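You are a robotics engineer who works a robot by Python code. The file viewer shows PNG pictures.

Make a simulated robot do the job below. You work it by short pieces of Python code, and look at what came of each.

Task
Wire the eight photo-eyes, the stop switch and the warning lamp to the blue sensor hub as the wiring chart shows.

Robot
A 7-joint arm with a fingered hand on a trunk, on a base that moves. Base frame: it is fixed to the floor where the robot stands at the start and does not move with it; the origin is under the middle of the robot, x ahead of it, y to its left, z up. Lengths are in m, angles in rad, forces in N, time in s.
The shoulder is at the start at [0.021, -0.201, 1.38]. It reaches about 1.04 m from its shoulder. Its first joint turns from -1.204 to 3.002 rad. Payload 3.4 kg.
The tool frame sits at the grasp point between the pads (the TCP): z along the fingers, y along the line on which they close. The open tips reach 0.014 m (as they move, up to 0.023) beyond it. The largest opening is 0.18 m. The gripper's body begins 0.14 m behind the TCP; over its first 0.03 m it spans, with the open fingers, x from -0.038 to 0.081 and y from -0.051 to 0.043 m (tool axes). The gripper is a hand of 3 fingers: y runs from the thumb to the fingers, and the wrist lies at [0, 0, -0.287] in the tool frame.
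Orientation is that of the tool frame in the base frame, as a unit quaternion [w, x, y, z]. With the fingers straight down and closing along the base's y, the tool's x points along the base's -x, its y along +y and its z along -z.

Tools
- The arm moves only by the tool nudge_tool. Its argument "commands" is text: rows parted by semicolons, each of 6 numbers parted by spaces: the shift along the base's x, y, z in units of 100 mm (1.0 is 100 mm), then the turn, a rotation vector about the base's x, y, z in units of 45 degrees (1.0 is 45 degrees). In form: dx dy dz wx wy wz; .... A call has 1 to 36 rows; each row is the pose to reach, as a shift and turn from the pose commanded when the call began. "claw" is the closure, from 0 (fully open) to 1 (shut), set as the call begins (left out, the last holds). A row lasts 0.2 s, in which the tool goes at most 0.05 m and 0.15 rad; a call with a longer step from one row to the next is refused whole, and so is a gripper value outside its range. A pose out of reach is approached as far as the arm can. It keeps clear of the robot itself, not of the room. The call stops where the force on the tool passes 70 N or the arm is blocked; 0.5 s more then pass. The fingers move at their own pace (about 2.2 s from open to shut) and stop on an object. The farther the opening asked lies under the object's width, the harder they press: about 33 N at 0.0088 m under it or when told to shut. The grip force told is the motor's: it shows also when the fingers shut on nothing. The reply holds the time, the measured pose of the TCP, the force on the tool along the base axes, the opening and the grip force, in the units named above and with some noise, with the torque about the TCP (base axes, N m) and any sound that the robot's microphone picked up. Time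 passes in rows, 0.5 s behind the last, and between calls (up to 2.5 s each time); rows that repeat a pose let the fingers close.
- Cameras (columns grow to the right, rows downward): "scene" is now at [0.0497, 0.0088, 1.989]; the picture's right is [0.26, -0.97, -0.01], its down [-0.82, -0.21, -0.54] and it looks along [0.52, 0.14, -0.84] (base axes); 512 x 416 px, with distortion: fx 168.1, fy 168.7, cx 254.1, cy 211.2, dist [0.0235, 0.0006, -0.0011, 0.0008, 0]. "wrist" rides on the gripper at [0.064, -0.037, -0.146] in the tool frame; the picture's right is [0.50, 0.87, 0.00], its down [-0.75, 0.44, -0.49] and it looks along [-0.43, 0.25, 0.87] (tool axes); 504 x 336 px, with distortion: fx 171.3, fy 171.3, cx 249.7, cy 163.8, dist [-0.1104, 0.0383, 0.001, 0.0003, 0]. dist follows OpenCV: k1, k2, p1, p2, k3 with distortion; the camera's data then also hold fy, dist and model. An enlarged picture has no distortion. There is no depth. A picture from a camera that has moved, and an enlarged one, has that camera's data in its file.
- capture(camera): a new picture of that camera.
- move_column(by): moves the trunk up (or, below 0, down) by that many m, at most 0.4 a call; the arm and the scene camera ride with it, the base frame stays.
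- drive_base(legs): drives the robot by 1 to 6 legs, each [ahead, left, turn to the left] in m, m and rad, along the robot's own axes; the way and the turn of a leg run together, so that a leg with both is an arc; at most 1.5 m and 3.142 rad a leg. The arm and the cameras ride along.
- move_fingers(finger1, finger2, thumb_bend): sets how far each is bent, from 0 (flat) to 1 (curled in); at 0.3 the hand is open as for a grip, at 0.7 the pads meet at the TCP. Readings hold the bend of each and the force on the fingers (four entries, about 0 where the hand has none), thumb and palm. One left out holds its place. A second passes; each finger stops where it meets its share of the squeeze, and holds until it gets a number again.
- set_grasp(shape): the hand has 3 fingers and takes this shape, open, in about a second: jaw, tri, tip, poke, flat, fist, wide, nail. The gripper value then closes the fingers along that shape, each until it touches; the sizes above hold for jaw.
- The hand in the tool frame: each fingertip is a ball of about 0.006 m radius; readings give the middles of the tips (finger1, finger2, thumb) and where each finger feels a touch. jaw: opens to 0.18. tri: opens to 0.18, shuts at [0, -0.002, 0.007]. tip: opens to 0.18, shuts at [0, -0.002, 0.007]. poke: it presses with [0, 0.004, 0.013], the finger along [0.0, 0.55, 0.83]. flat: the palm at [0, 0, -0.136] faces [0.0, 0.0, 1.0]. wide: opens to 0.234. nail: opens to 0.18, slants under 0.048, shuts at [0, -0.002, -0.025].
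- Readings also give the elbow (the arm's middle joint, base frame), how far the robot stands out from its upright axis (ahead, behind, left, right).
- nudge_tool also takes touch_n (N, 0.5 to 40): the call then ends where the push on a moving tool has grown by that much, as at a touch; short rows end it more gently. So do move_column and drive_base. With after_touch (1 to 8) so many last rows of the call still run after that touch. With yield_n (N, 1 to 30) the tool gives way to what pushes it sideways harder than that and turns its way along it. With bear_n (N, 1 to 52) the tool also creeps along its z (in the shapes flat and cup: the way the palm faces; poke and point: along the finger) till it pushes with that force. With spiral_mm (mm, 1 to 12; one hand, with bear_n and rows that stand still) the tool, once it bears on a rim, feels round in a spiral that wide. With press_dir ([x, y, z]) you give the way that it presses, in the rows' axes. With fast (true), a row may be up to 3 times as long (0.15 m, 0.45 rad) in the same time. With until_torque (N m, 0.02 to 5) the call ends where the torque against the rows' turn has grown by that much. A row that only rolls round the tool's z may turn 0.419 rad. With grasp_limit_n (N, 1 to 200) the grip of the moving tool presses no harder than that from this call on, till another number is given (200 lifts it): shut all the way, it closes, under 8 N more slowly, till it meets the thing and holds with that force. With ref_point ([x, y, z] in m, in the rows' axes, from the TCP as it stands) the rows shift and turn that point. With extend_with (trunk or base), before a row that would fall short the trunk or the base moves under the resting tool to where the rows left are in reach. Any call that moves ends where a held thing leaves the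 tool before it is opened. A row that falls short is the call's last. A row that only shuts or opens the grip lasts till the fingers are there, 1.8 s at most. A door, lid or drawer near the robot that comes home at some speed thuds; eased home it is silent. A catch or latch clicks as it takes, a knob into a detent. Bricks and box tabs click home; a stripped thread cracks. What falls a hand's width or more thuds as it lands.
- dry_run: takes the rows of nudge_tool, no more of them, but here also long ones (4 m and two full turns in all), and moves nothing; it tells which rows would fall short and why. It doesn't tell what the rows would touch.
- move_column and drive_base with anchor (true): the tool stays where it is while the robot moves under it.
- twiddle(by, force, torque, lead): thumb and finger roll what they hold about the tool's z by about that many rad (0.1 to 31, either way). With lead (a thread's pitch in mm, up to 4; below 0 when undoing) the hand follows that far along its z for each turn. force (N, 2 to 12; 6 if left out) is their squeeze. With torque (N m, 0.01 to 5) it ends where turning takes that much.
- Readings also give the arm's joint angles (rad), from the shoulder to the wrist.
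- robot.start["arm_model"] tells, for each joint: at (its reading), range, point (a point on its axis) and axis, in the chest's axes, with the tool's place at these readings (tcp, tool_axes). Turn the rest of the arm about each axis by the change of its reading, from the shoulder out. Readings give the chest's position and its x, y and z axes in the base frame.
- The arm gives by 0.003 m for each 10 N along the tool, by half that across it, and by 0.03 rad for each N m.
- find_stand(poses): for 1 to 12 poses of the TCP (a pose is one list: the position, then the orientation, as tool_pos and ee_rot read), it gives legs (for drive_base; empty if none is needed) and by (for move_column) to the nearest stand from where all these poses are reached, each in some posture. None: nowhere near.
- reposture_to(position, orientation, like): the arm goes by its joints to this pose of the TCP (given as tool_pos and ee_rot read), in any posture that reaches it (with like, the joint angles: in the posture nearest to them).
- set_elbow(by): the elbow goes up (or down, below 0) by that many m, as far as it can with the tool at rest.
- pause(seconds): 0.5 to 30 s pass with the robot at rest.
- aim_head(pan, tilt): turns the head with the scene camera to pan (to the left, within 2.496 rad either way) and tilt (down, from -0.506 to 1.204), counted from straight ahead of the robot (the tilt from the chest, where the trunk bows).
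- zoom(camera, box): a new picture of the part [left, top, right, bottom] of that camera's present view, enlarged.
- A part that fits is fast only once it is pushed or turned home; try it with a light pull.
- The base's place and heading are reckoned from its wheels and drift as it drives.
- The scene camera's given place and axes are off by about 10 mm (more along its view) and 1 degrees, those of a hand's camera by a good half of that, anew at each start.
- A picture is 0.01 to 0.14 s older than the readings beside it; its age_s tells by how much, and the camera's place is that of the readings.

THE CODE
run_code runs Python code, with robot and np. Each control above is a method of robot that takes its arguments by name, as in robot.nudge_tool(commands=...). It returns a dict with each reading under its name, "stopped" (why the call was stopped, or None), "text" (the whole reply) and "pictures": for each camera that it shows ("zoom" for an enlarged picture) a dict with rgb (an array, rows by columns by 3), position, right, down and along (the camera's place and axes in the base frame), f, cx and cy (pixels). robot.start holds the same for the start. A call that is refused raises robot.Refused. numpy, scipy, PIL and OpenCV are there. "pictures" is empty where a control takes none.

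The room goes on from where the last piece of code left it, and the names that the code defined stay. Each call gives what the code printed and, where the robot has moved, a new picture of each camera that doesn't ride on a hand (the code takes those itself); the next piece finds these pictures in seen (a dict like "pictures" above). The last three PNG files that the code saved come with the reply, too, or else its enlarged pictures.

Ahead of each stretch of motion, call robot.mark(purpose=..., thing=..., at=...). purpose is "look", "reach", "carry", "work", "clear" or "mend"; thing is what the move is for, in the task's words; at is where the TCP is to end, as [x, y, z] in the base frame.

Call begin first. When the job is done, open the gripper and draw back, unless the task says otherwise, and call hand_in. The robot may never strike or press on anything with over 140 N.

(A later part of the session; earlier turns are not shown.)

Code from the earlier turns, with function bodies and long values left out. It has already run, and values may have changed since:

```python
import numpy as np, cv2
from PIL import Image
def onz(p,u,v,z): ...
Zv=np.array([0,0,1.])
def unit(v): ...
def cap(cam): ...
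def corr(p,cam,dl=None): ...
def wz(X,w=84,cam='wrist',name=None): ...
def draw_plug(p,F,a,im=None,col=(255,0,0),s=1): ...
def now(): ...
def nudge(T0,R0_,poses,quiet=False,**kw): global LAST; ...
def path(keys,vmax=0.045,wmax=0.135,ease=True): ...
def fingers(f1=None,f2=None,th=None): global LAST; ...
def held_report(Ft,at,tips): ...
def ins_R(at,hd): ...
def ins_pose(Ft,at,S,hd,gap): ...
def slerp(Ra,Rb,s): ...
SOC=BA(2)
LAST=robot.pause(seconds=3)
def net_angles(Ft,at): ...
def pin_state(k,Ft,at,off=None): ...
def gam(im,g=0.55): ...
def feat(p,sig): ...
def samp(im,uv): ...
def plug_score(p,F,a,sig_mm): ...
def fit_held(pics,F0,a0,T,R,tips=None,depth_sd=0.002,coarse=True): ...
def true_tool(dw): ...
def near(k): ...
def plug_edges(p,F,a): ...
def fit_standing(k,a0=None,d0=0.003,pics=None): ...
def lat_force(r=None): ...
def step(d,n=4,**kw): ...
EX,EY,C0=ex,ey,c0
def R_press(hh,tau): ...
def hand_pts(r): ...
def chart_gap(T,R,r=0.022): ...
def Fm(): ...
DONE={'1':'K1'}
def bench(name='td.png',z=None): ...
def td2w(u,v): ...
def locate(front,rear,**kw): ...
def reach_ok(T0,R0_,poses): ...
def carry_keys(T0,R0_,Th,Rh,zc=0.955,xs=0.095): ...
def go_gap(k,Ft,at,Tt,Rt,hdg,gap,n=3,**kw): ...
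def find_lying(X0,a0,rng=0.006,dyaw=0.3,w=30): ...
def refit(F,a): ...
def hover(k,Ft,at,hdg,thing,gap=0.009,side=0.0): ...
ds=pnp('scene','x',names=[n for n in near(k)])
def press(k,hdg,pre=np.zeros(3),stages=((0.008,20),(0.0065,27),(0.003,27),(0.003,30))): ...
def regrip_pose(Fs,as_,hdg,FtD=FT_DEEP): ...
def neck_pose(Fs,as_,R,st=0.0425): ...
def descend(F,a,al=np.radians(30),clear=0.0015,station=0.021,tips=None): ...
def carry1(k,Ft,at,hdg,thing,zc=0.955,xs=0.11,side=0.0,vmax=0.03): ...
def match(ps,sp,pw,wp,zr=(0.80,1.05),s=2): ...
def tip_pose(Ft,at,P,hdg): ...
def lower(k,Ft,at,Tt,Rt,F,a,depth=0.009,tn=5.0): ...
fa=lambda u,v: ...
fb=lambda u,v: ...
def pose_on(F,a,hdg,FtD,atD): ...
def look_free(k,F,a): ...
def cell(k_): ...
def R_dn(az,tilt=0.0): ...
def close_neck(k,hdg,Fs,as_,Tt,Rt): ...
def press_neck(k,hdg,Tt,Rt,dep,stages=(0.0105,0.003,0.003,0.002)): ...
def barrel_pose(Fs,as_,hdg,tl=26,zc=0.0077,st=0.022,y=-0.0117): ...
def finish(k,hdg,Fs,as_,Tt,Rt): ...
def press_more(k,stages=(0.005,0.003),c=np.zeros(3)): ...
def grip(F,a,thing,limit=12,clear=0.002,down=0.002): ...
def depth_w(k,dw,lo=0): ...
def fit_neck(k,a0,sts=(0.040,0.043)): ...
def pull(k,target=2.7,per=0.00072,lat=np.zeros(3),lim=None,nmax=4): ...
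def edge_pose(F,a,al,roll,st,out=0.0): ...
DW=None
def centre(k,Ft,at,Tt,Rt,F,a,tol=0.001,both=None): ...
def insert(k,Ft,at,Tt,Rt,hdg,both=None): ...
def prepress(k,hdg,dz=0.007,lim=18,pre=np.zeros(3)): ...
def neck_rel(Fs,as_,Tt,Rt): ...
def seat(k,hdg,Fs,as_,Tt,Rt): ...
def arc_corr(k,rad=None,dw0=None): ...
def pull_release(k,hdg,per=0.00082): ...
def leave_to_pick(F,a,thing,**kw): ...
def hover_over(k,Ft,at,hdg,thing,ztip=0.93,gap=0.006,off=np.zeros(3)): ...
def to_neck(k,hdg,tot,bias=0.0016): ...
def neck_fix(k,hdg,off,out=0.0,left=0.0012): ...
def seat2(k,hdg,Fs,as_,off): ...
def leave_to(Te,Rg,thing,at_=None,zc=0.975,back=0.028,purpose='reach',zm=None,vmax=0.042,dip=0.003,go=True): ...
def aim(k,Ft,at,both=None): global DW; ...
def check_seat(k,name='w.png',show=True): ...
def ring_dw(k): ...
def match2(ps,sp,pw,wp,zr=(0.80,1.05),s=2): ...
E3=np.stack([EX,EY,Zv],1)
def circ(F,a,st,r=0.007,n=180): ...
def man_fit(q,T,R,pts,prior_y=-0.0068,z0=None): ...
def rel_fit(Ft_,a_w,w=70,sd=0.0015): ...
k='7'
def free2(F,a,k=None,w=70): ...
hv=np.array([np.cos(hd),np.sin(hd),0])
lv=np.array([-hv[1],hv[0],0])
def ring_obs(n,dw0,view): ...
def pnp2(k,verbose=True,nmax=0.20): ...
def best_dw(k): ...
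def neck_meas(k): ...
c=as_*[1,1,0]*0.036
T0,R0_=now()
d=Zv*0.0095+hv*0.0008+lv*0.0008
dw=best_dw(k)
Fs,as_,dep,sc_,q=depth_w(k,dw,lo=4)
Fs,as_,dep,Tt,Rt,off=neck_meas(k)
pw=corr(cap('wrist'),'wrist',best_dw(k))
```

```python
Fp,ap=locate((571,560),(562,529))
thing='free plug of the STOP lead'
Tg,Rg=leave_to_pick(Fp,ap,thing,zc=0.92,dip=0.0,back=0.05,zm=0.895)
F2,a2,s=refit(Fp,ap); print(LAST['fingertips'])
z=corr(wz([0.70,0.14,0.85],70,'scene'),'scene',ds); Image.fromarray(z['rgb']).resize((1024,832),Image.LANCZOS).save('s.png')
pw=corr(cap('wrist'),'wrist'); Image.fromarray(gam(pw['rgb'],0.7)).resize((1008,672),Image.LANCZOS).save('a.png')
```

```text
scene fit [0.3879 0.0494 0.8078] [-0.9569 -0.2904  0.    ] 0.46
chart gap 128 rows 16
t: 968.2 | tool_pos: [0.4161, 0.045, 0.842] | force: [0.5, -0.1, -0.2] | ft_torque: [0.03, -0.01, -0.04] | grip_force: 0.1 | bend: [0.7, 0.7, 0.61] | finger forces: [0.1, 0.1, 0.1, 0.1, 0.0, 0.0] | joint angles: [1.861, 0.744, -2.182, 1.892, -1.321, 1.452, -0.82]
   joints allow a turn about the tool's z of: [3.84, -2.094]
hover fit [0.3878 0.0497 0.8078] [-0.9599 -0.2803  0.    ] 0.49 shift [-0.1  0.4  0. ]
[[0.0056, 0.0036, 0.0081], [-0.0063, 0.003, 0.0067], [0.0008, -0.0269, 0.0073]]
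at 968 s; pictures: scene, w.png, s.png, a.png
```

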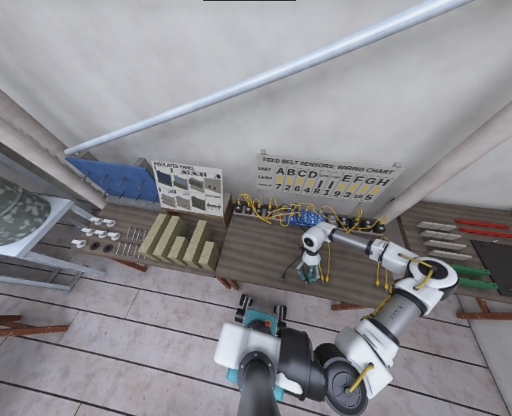

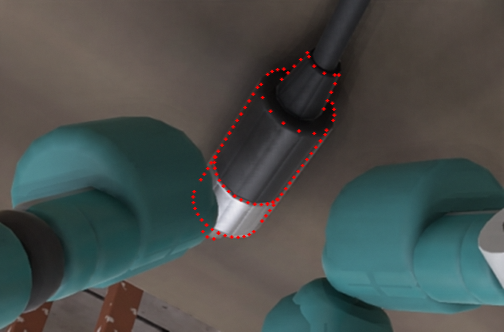

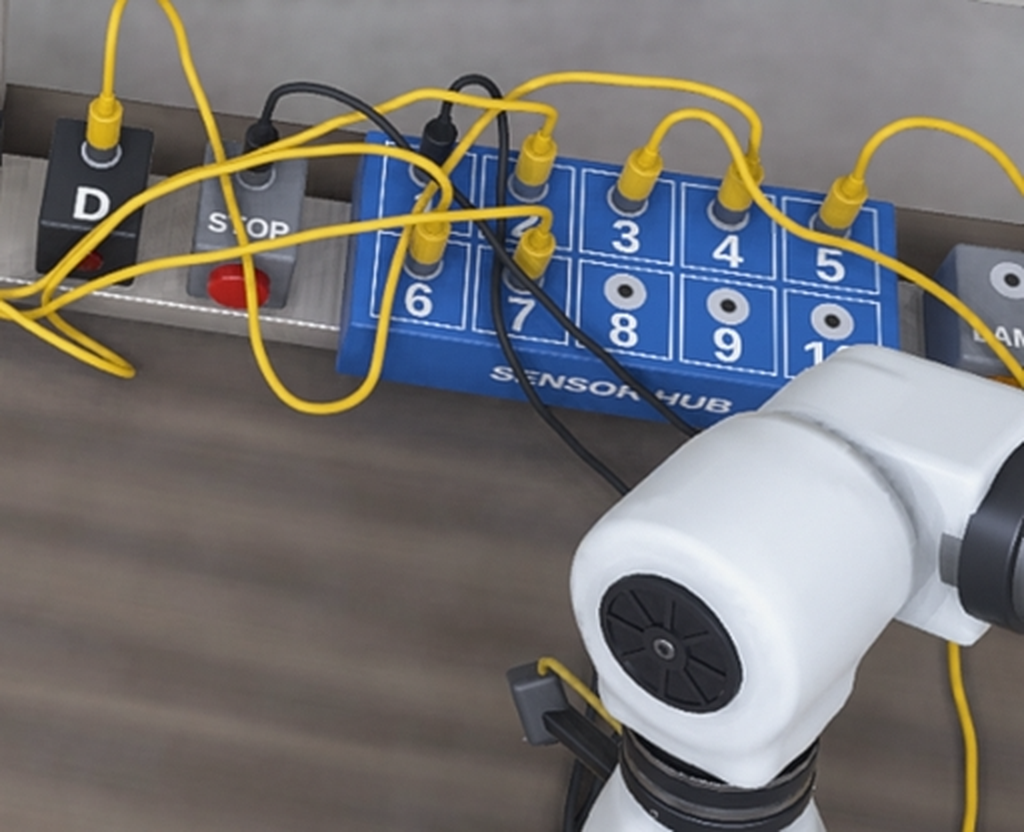

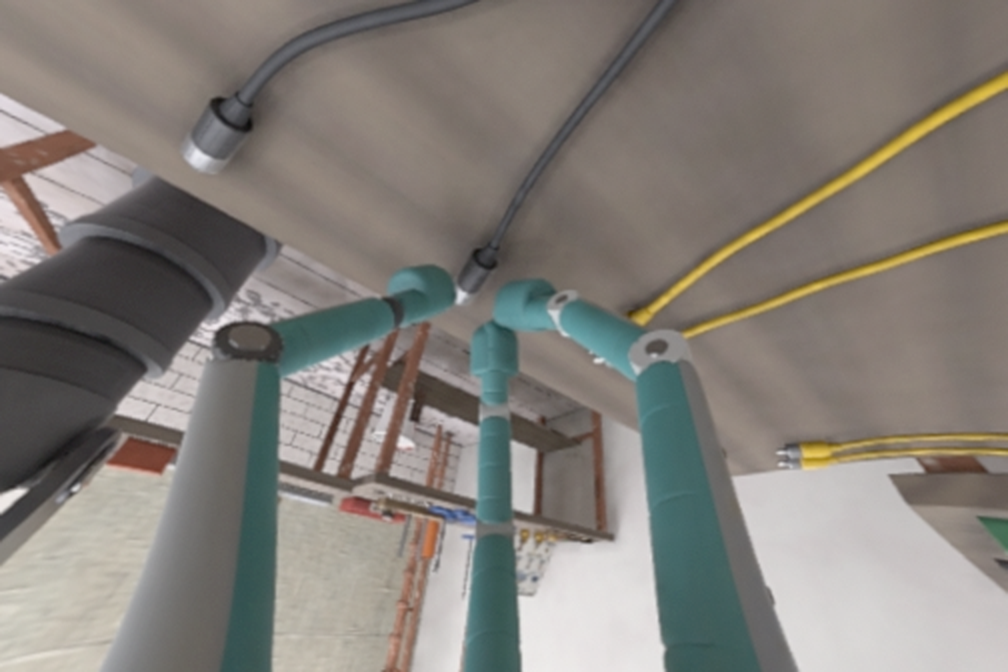

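```python
Ft,at=grip(F2,a2,thing,down=0.0025)
k='8'; hd=np.radians(28); thing='plug of the STOP lead to port 8'
hv=np.array([np.cos(hd),np.sin(hd),0]); lv=np.array([-hv[1],hv[0],0])
Ft,at=carry1(k,Ft,at,hd,thing,zc=0.945,xs=0.11,side=-0.05,vmax=0.028)
dw=best_dw(k)
pw=corr(cap('wrist'),'wrist',dw); Image.fromarray(gam(pw['rgb'],0.7)).resize((1008,672),Image.LANCZOS).save('a.png')
ps=corr(wz([0.68,0.12,0.86],70,'scene'),'scene',ds); Image.fromarray(ps['rgb']).resize((1024,832),Image.LANCZOS).save('s.png')
```

```text
wrist fit [0.3878 0.0497 0.8078] [-0.96   -0.2799  0.    ] 0.49 shift [ 0. -0.  0.]
stopped: stopped in row 9: the force on the tool changed by as much as was asked; the commanded pose now lies on the row's line, as far along as the tool got | t: 970.6 | tool_pos: [0.4179, 0.0492, 0.8177] | force: [1.1, -1.1, 3.0] | ft_torque: [0.07, 0.03, -0.01] | grip_force: 1.0 | bend: [0.7, 0.7, 0.62] | finger forces: [0.0, 0.0, 0.0, 0.1, 2.8, 0.1] | joint angles: [1.808, 0.721, -2.187, 1.855, -1.34, 1.422, -0.812]
   touch: [-, -, [0.0037, -0.0286, 0.0148]]
   joints allow a turn about the tool's z of: [3.84, -2.094]
   stopped in row 9: the force on the tool changed by as much as was asked; the commanded pose now lies on the row's line, as far along as the tool got
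   off [1.3 1.1 0.9]
t: 972.0 | tool_pos: [0.4164, 0.0503, 0.8149] | force: [-0.7, 2.1, 4.5] | mean force: [-0.15, 0.9, 5.42] | ft_torque: [0.06, 0.0, 0.01] | grip_force: 12.2 | bend: [0.71, 0.71, 0.62] | finger forces: [0.0, 0.1, 0.0, 0.0, 13.0, 0.1] | joint angles: [1.803, 0.719, -2.189, 1.854, -1.342, 1.419, -0.812]
   touch: [-, -, [0.0006, -0.0185, 0.0067]]
   joints allow a turn about the tool's z of: [3.84, -2.094]
   in hand F [-0.0227 -0.0109  0.0159] a [-0.9224 -0.0274  0.3854] tilt 22.7 stations [28.2 20.5 24.1] radii [12.2 12.  10.8]
   score 0.34
   contact angles toward tips (f1,f2,thumb) [-14.   1.  -1.]
   tips [[0.0034, 0.0001, 0.0072], [-0.0044, 0.0007, 0.0068], [0.0005, -0.0213, 0.0058]]
t: 976.5 | tool_pos: [0.6602, 0.0338, 0.9447] | force: [-0.8, 0.2, -0.1] | ft_torque: [0.0, 0.04, 0.02] | grip_force: 8.5 | bend: [0.71, 0.71, 0.62] | finger forces: [0.0, 0.1, 0.0, 0.1, 7.1, 0.0] | joint angles: [1.744, 1.389, -1.965, 2.19, -2.789, 0.349, -0.431]
   touch: [-, -, [-0.0002, -0.0176, 0.0072]]
   joints allow a turn about the tool's z of: [5.76, -2.618]
   in hand F [-0.0221 -0.0113  0.0163] a [-0.9216 -0.0289  0.387 ] tilt 22.8 stations [27.9 20.1 23.7] radii [12.4 12.4 10.4]
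   score 0.36
   contact angles toward tips (f1,f2,thumb) [-12.   3.   2.]
   turned in hand by 0.0
   rings 9 [-0.   0.8  0.5  0.1 -1.8 -1.1]
at 977 s; pictures: scene, w.png, a.png, s.png
```

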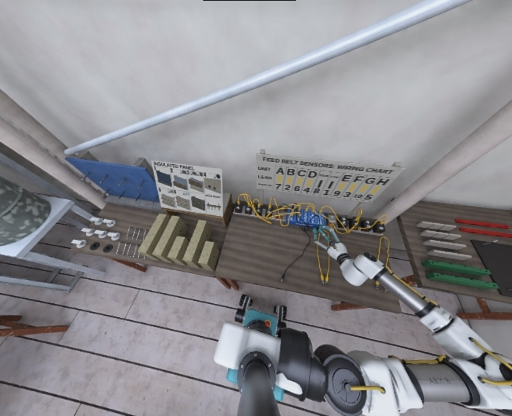

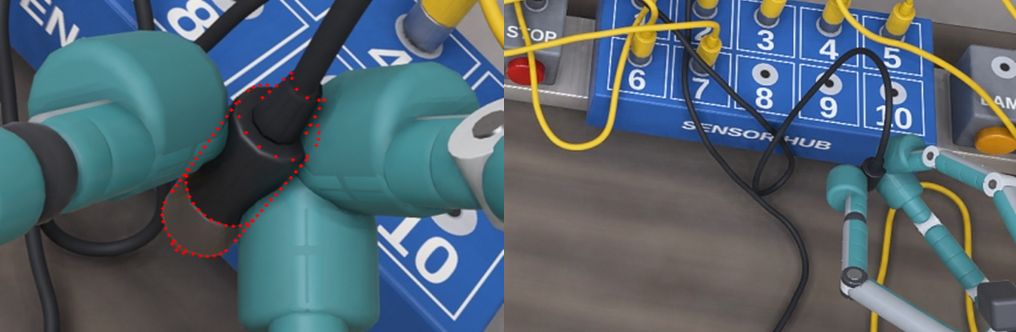

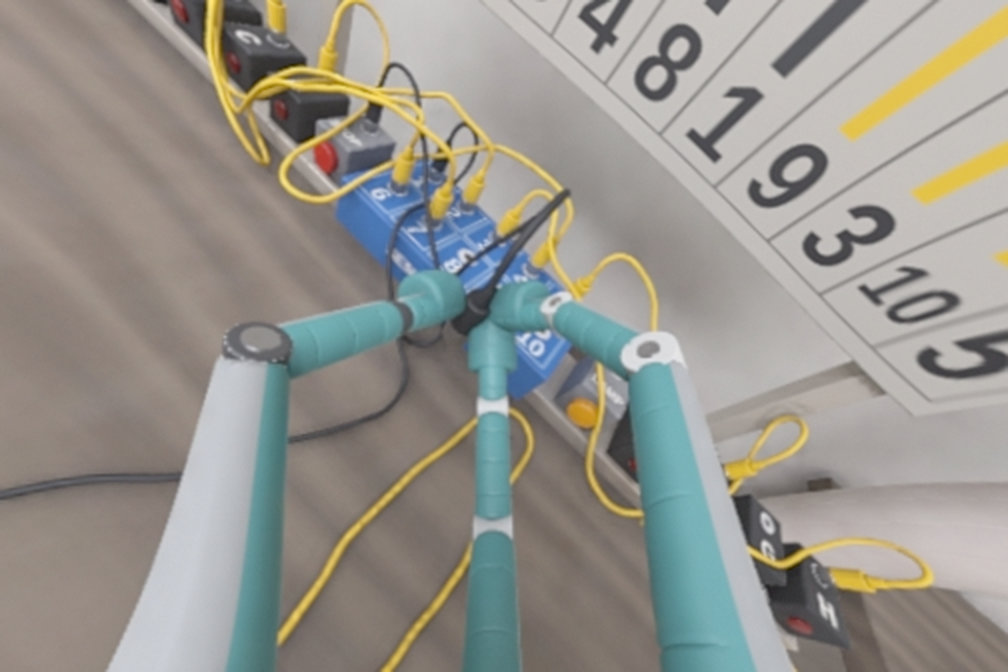

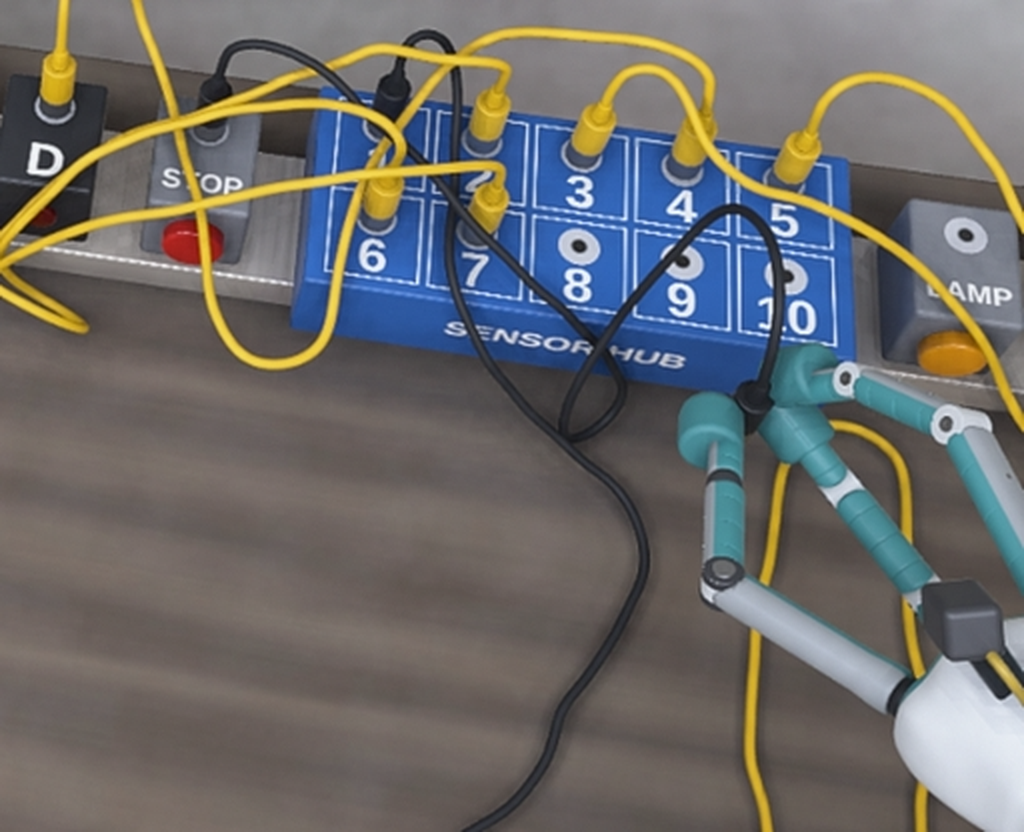

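```python
T0,R0_=now(); Th,Rh=ins_pose(Ft,at,SOC[k],hd,0.006)
poses=path([(T0,R0_),(Th-EX*0.04-EY*0.045+Zv*0.028,slerp(R0_,Rh,0.6)),(Th-EX*0.003-EY*0.02+Zv*0.012,Rh),(Th,Rh)],vmax=0.022,wmax=0.08)
assert reach_ok(T0,R0_,poses)
robot.mark(purpose='carry',thing=thing,at=Th.tolist()); nudge(T0,R0_,poses)
Ft,at,Tt,Rt,F,a=aim(k,Ft,at); net_angles(Ft,at)
s1=wz(SOC[k]+Zv*0.03-EX*0.03,50,'scene'); Image.fromarray(s1['rgb']).resize((1024,832),Image.LANCZOS).save('s.png')
```

```text
t: 979.1 | tool_pos: [0.7648, 0.0922, 0.9071] | force: [-0.2, 0.1, 0.8] | ft_torque: [-0.02, 0.04, -0.02] | grip_force: 8.2 | bend: [0.71, 0.71, 0.62] | finger forces: [0.0, 0.1, 0.1, 0.0, 7.1, 0.0] | joint angles: [1.229, 1.082, -1.426, 1.866, -2.653, 0.393, -0.684]
   touch: [-, -, [0.0, -0.0176, 0.0073]]
   joints allow a turn about the tool's z of: [5.76, -2.618]
   rings 9 [-0.8  1.4 -0.5  0.5 -1.9  0.8]
   wrist only: tip-hole [ 0.2 -1.1  5.8] axis [ 0.005 -0.021 -1.   ] score 0.37
   in hand F [-0.0223 -0.0106  0.0165] a [-0.9242 -0.0094  0.3819] tilt 22.4 stations [27.9 20.1 24.2] radii [12.3 12.1 10.6]
   contact angles toward tips (f1,f2,thumb) [-11.   4.   4.]
at 979 s; pictures: scene, w.png, s.png
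```

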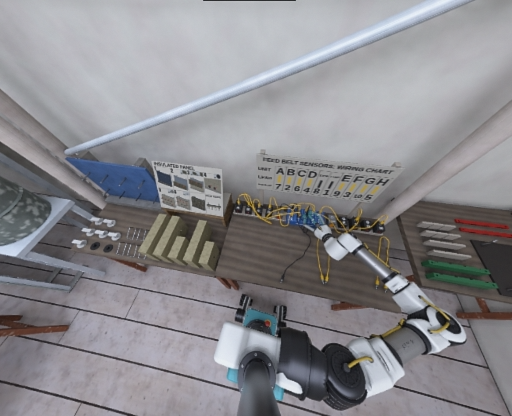

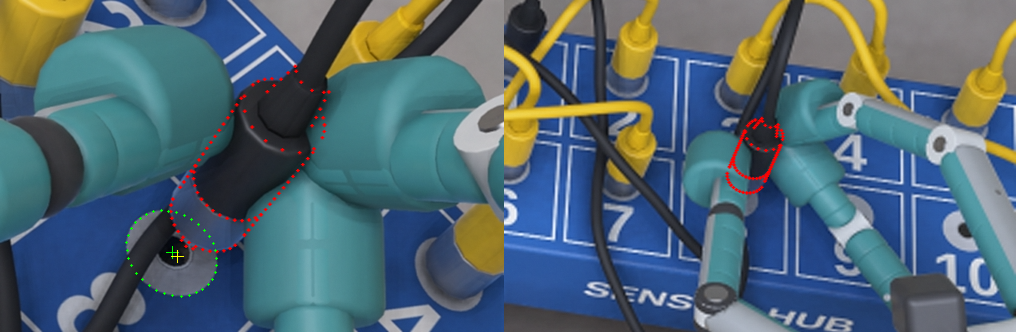

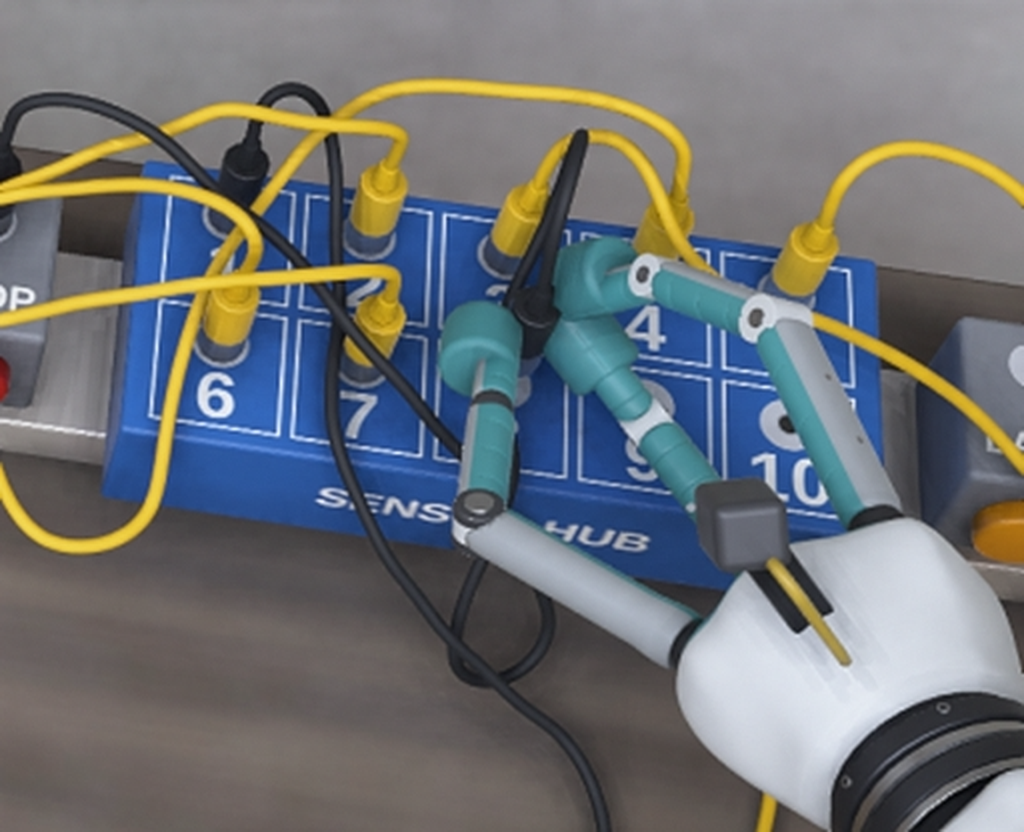

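```python
pw2=corr(wz(SOC[k]+Zv*0.012-EX*0.005,130),'wrist',DW); Image.fromarray(gam(pw2['rgb'],0.6)).resize((1008,672),Image.LANCZOS).save('a.png')
ps2=corr(wz(SOC[k]+Zv*0.01-EX*0.01,26,'scene'),'scene',ds); Image.fromarray(gam(ps2['rgb'],0.7)).resize((1024,832),Image.LANCZOS).save('s.png')
```

```text
at 979 s; pictures: a.png, s.png
```

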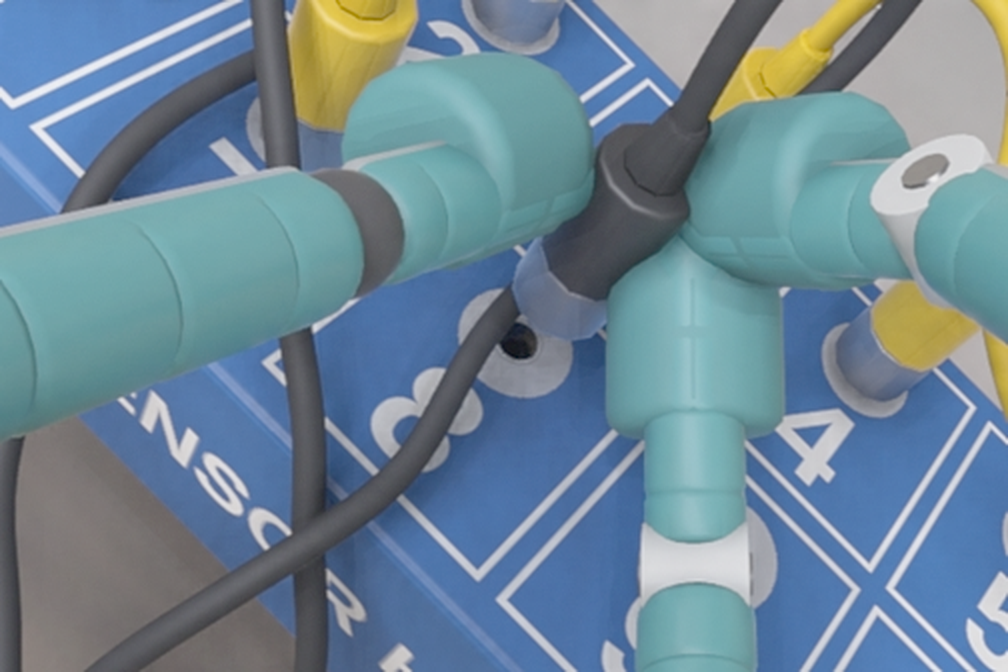

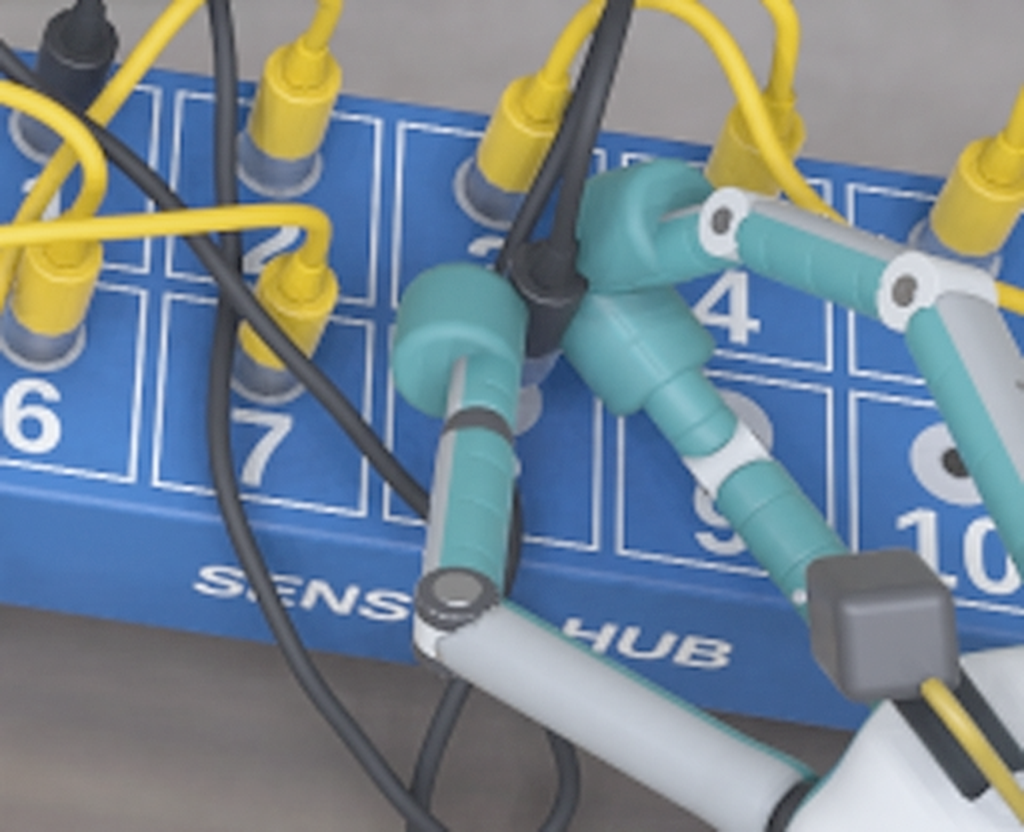

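```python
hd2=np.radians(58)
Th,Rh=ins_pose(Ft,at,SOC[k],hd2,0.005)
keys=[(Tt,Rt),ins_pose(Ft,at,SOC[k]+EY*0.006,np.radians(40),0.003),ins_pose(Ft,at,SOC[k]+EY*0.011,np.radians(52),0.003),(Th,Rh)]
poses=path(keys,vmax=0.008,wmax=0.1)
Tn=Th+Zv*0.012; Rn=ins_R(unit([-0.875,0,0.484]),hd2)
if reach_ok(Tt,Rt,poses+[(Th-Zv*0.012,Rh),(Tn,Rn)]):
    hd=hd2; hv=np.array([np.cos(hd),np.sin(hd),0]); lv=np.array([-hv[1],hv[0],0])
    nudge(Tt,Rt,poses)
    Ft,at,Tt,Rt,F,a=aim(k,Ft,at); net_angles(Ft,at)
    pw2=corr(wz(SOC[k]+Zv*0.012-EX*0.005,130),'wrist',DW); Image.fromarray(gam(pw2['rgb'],0.6)).resize((1008,672),Image.LANCZOS).save('a.png')
    ps2=corr(wz(SOC[k]+Zv*0.01-EX*0.01,26,'scene'),'scene',ds); Image.fromarray(gam(ps2['rgb'],0.7)).resize((1024,832),Image.LANCZOS).save('s.png')
```

```text
t: 981.2 | tool_pos: [0.7694, 0.0956, 0.907] | force: [0.5, 0.5, 0.5] | ft_torque: [-0.01, 0.0, 0.0] | grip_force: 8.2 | bend: [0.71, 0.71, 0.62] | finger forces: [0.0, 0.1, 0.0, 0.0, 6.3, 0.0] | joint angles: [1.922, 0.796, -2.456, 1.405, -2.557, -0.571, -0.538]
   touch: [-, -, [0.0007, -0.017, 0.0078]]
   joints allow a turn about the tool's z of: [3.491, -2.618]
   rings 8 [-1.1  0.   0.7  1.  -1.2 -1. ]
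   wrist only: tip-hole [-1.   1.8  4.3] axis [-0.002 -0.001 -1.   ] score 0.37
   both: tip-hole [-0.   2.6  2.2] axis [-0.013 -0.017 -1.   ] ang 34
   in hand F [-0.0221 -0.0113  0.017 ] a [-0.9243 -0.0162  0.3814] tilt 22.4 stations [28.  20.2 24.1] radii [12.6 12.7 10.2]
   contact angles toward tips (f1,f2,thumb) [-8.  7.  7.]
at 981 s; pictures: scene, w.png, a.png, s.png
```

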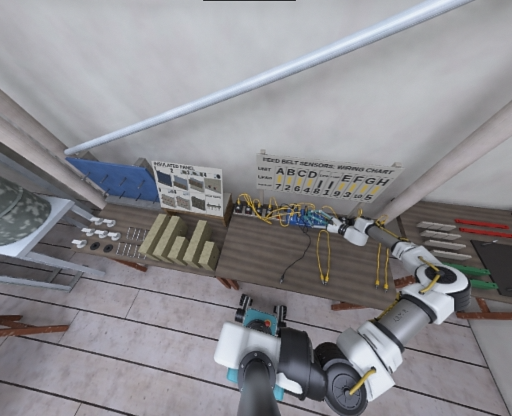

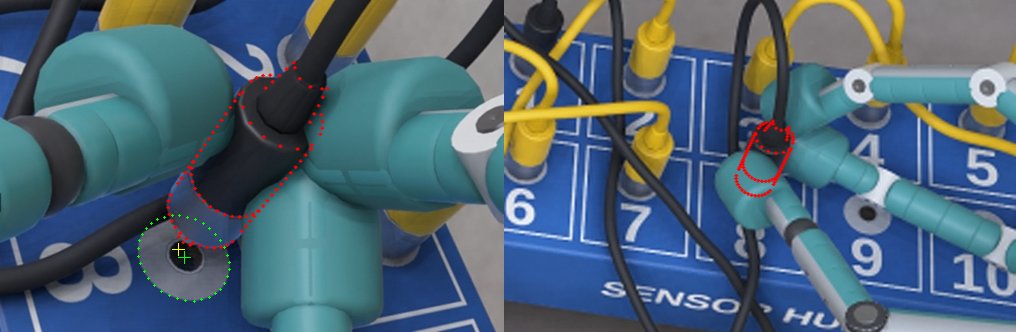

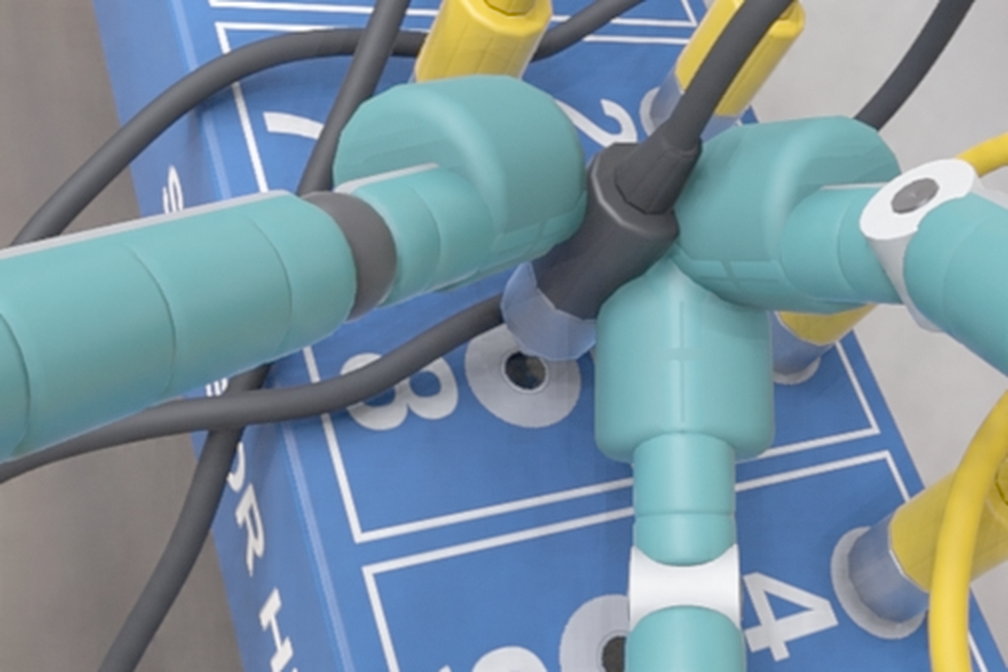

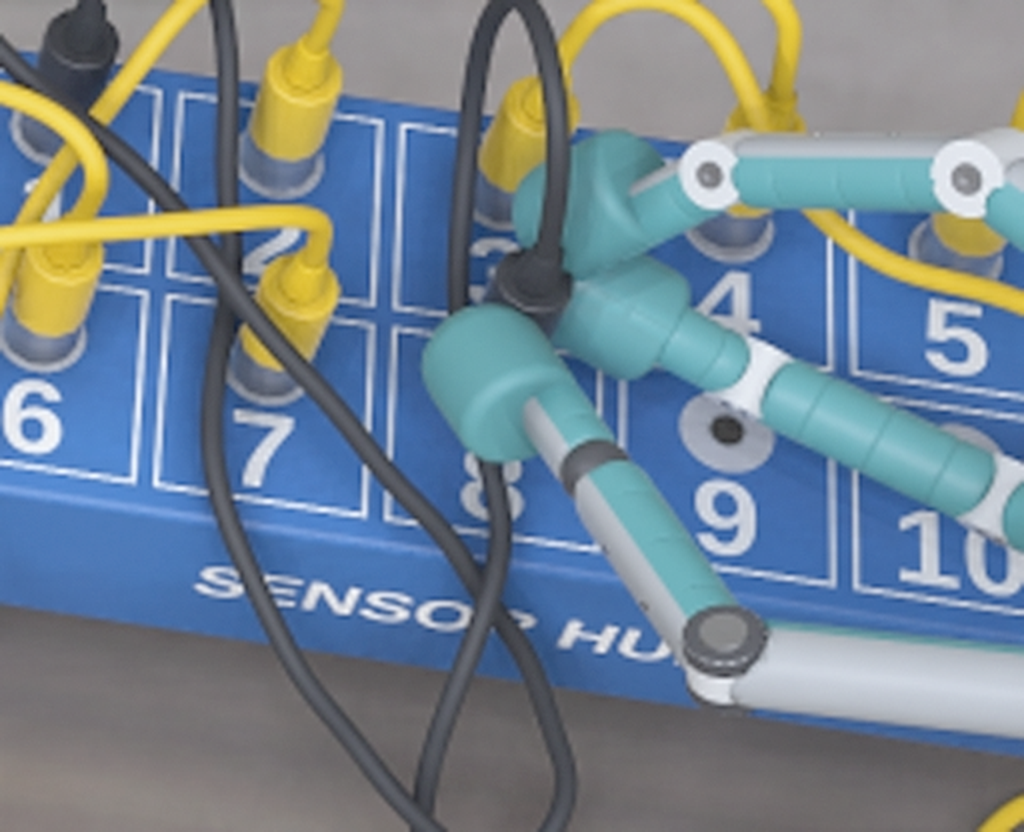

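```python
WP=[(500,312),(450,333),(400,362),(350,387),(300,401),(230,410),(160,418),(80,442),(0,470)]
X=match2(ps2,[(490,465),(497,510),(494,570),(478,630)],pw2,WP,zr=(0.84,0.92)); print(((X-SOC[k])@E3*1000).round(1))
for h_ in (0.0025,0.005,0.008):
    P=np.array([onz(pw2,u/2,v/2,SOC[k][2]+h_) for u,v in WP[:4]]); print(h_,((P-SOC[k])@E3*1000)[:,:2].round(1).tolist())
for h_ in (0.005,0.015,0.025):
    P=np.array([onz(ps2,u/2,v/2,SOC[k][2]+h_) for u,v in [(458,300),(460,220)]]); print('scene',h_,((P-SOC[k])@E3*1000)[:,:2].round(1).tolist())
```

```text
(490, 465) [0.7461 0.1051 0.87  ] res 0.1 z range 0.869 0.87
(497, 510) [0.7381 0.1023 0.8675] res 0.4 z range 0.867 0.868
(494, 570) [0.7261 0.1012 0.8655] res 0.3 z range 0.865 0.866
(478, 630) [0.7147 0.102  0.8615] res 0.4 z range 0.861 0.862
[[-19.    1.5   5.7]
 [-27.2  -0.6   3.2]
 [-39.3  -0.8   1.2]
 [-50.5   1.   -2.8]]
0.0025 [[-2.0, 8.3], [-10.8, 5.8], [-19.4, 2.2], [-27.2, -0.5]]
0.005 [[-3.4, 7.0], [-12.0, 4.5], [-20.5, 1.0], [-28.2, -1.7]]
0.008 [[-5.0, 5.5], [-13.5, 3.1], [-21.8, -0.4], [-29.3, -3.0]]
scene 0.005 [[17.6, 8.3], [36.2, 8.5]]
scene 0.015 [[11.3, 10.4], [29.7, 10.6]]
scene 0.025 [[4.9, 12.5], [23.1, 12.6]]
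at 981 s; pictures: none, as the robot has not moved
```

```python
pts=[(-0.009,-0.005,0.0028),(-0.021,-0.006,0.0022),(-0.022,0.004,0.0022),(-0.021,0.015,0.0022),(-0.010,0.006,0.003),(0,0,0.003)]
keys=[(Tt,Rt)]+[ins_pose(Ft,at,SOC[k]+EX*x_+EY*y_,hd,g_) for x_,y_,g_ in pts]
poses=path(keys,vmax=0.0095,wmax=0.1)
assert reach_ok(Tt,Rt,poses)
robot.mark(purpose='work',thing='brush the lead away from port 8',at=keys[-1][0].tolist())
nudge(Tt,Rt,poses)
Ft,at,Tt,Rt,F,a=aim(k,Ft,at,both=False); net_angles(Ft,at)
pw2=corr(wz(SOC[k]+Zv*0.012-EX*0.005,130),'wrist',DW); Image.fromarray(gam(pw2['rgb'],0.6)).resize((1008,672),Image.LANCZOS).save('a.png')
ps2=corr(wz(SOC[k]+Zv*0.01-EX*0.01,26,'scene'),'scene',ds); Image.fromarray(gam(ps2['rgb'],0.7)).resize((1024,832),Image.LANCZOS).save('s.png')
```

```text
t: 983.3 | tool_pos: [0.7696, 0.0915, 0.9056] | force: [-0.7, -0.3, 1.5] | ft_torque: [-0.02, 0.02, 0.01] | grip_force: 8.0 | bend: [0.71, 0.71, 0.62] | finger forces: [0.1, 0.1, 0.0, 0.0, 6.4, 0.1] | joint angles: [1.92, 0.798, -2.456, 1.4, -2.56, -0.576, -0.536]
   touch: [-, -, [0.0001, -0.0174, 0.0079]]
   joints allow a turn about the tool's z of: [3.491, -2.618]
   rings 8 [-0.   0.3  0.3  2.9 -2.4 -1.8]
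   wrist only: tip-hole [-0.2 -0.6  2.7] axis [ 0.007 -0.02  -1.   ] score 0.38
   in hand F [-0.0222 -0.0114  0.0172] a [-0.9293 -0.0003  0.3692] tilt 21.7 stations [27.9 20.1 24.4] radii [13.1 13.2  9.7]
   contact angles toward tips (f1,f2,thumb) [-5.  8. 10.]
at 984 s; pictures: scene, w.png, a.png, s.png
```

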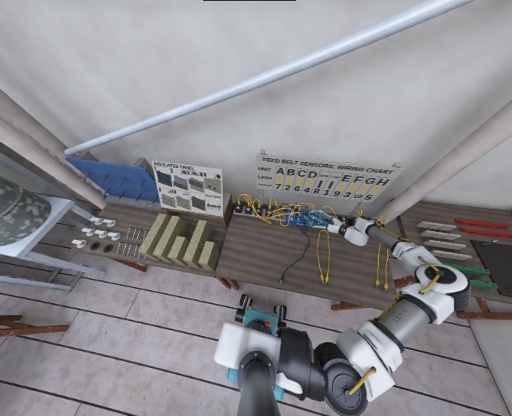

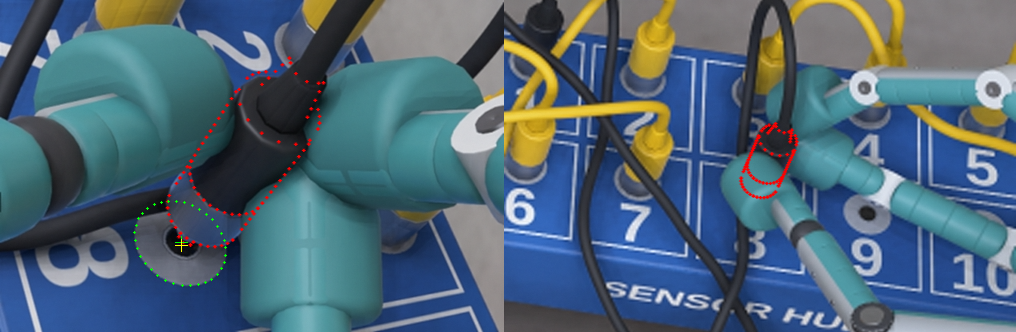

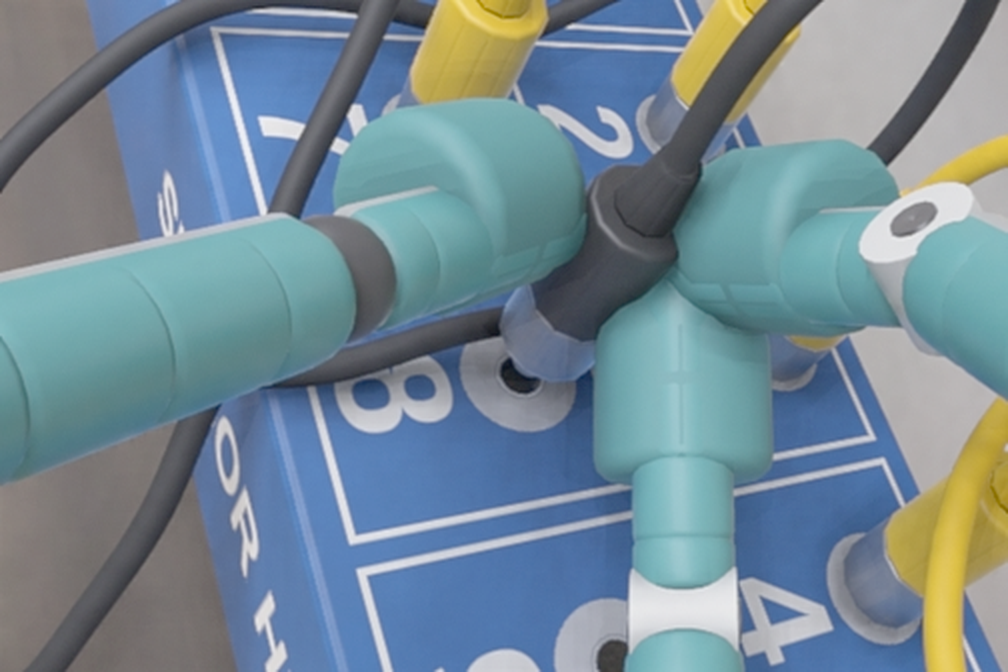

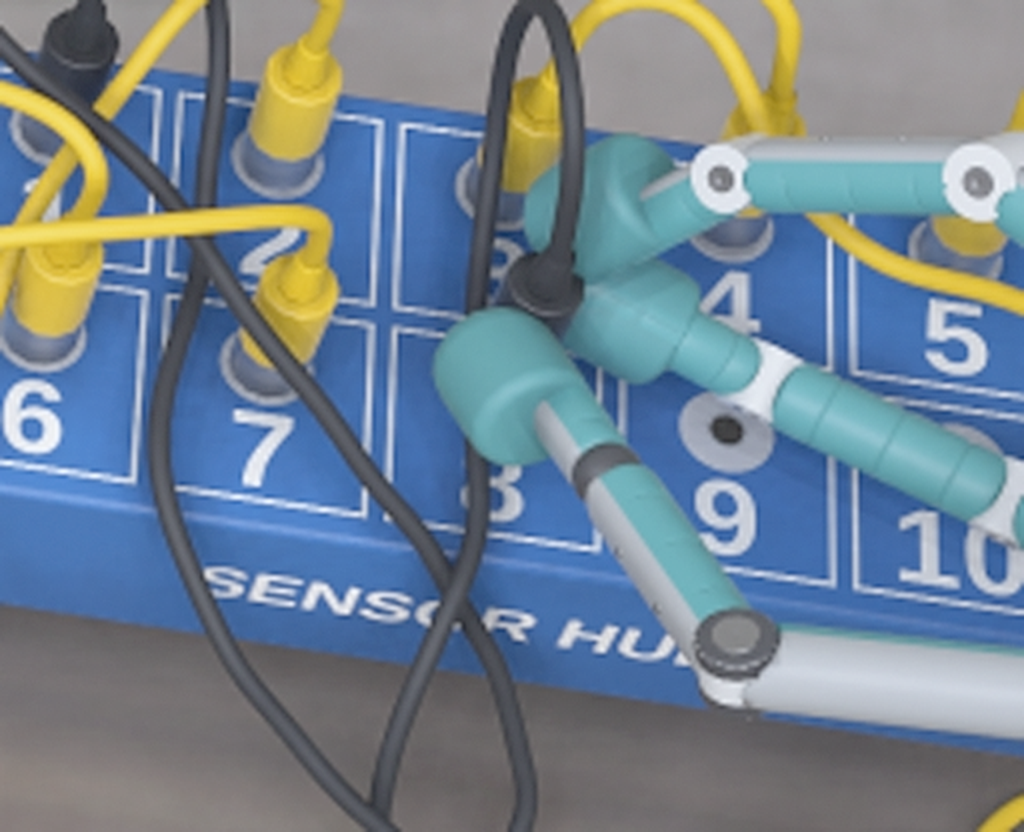

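```python
hd2=np.radians(70)
pts=[(-0.012,-0.002,0.0022,58),(-0.020,0.002,0.002,58),(-0.022,0.017,0.002,61),(-0.022,0.032,0.002,65),(-0.013,0.014,0.003,68),(0,0,0.003,70)]
keys=[(Tt,Rt)]+[ins_pose(Ft,at,SOC[k]+EX*x_+EY*y_,np.radians(h_),g_) for x_,y_,g_,h_ in pts]
poses=path(keys,vmax=0.011,wmax=0.1)
Th,Rh=keys[-1]; Rn=ins_R(unit([-0.875,0,0.484]),hd2)
assert reach_ok(Tt,Rt,poses+[(Th-Zv*0.012,Rh),(Th+Zv*0.012,Rn)])
hd=hd2; hv=np.array([np.cos(hd),np.sin(hd),0]); lv=np.array([-hv[1],hv[0],0])
nudge(Tt,Rt,poses)
Ft,at,Tt,Rt,F,a=aim(k,Ft,at,both=False); net_angles(Ft,at)
pw2=corr(wz(SOC[k]+Zv*0.012-EX*0.005,130),'wrist',DW); Image.fromarray(gam(pw2['rgb'],0.6)).resize((1008,672),Image.LANCZOS).save('a.png')
ps2=corr(wz(SOC[k]+Zv*0.01-EX*0.01,26,'scene'),'scene',ds); Image.fromarray(gam(ps2['rgb'],0.7)).resize((1024,832),Image.LANCZOS).save('s.png')
```

```text
t: 986.2 | tool_pos: [0.7734, 0.0943, 0.9038] | force: [-0.6, -0.1, -0.4] | ft_torque: [0.0, 0.0, 0.02] | grip_force: 8.3 | bend: [0.71, 0.71, 0.62] | finger forces: [0.0, 0.0, 0.0, 0.1, 6.3, 0.0] | joint angles: [1.847, 0.698, -2.447, 1.161, -2.669, -0.878, -0.443]
   touch: [-, -, [0.0, -0.018, 0.008]]
   joints allow a turn about the tool's z of: [3.491, -2.618]
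   rings 6 [-0.4 -0.1  0.1  0.6 -2.4 -2.2]
   wrist only: tip-hole [-0.2 -0.   3.1] axis [-0.058 -0.012 -0.998] score 0.36
   in hand F [-0.0223 -0.0118  0.0168] a [-0.9393 -0.0513  0.3394] tilt 19.8 stations [28.6 20.7 23.8] radii [12.1 12.6 10.6]
   contact angles toward tips (f1,f2,thumb) [-4. 10. 11.]
at 991 s; pictures: scene, w.png, a.png, s.png
```

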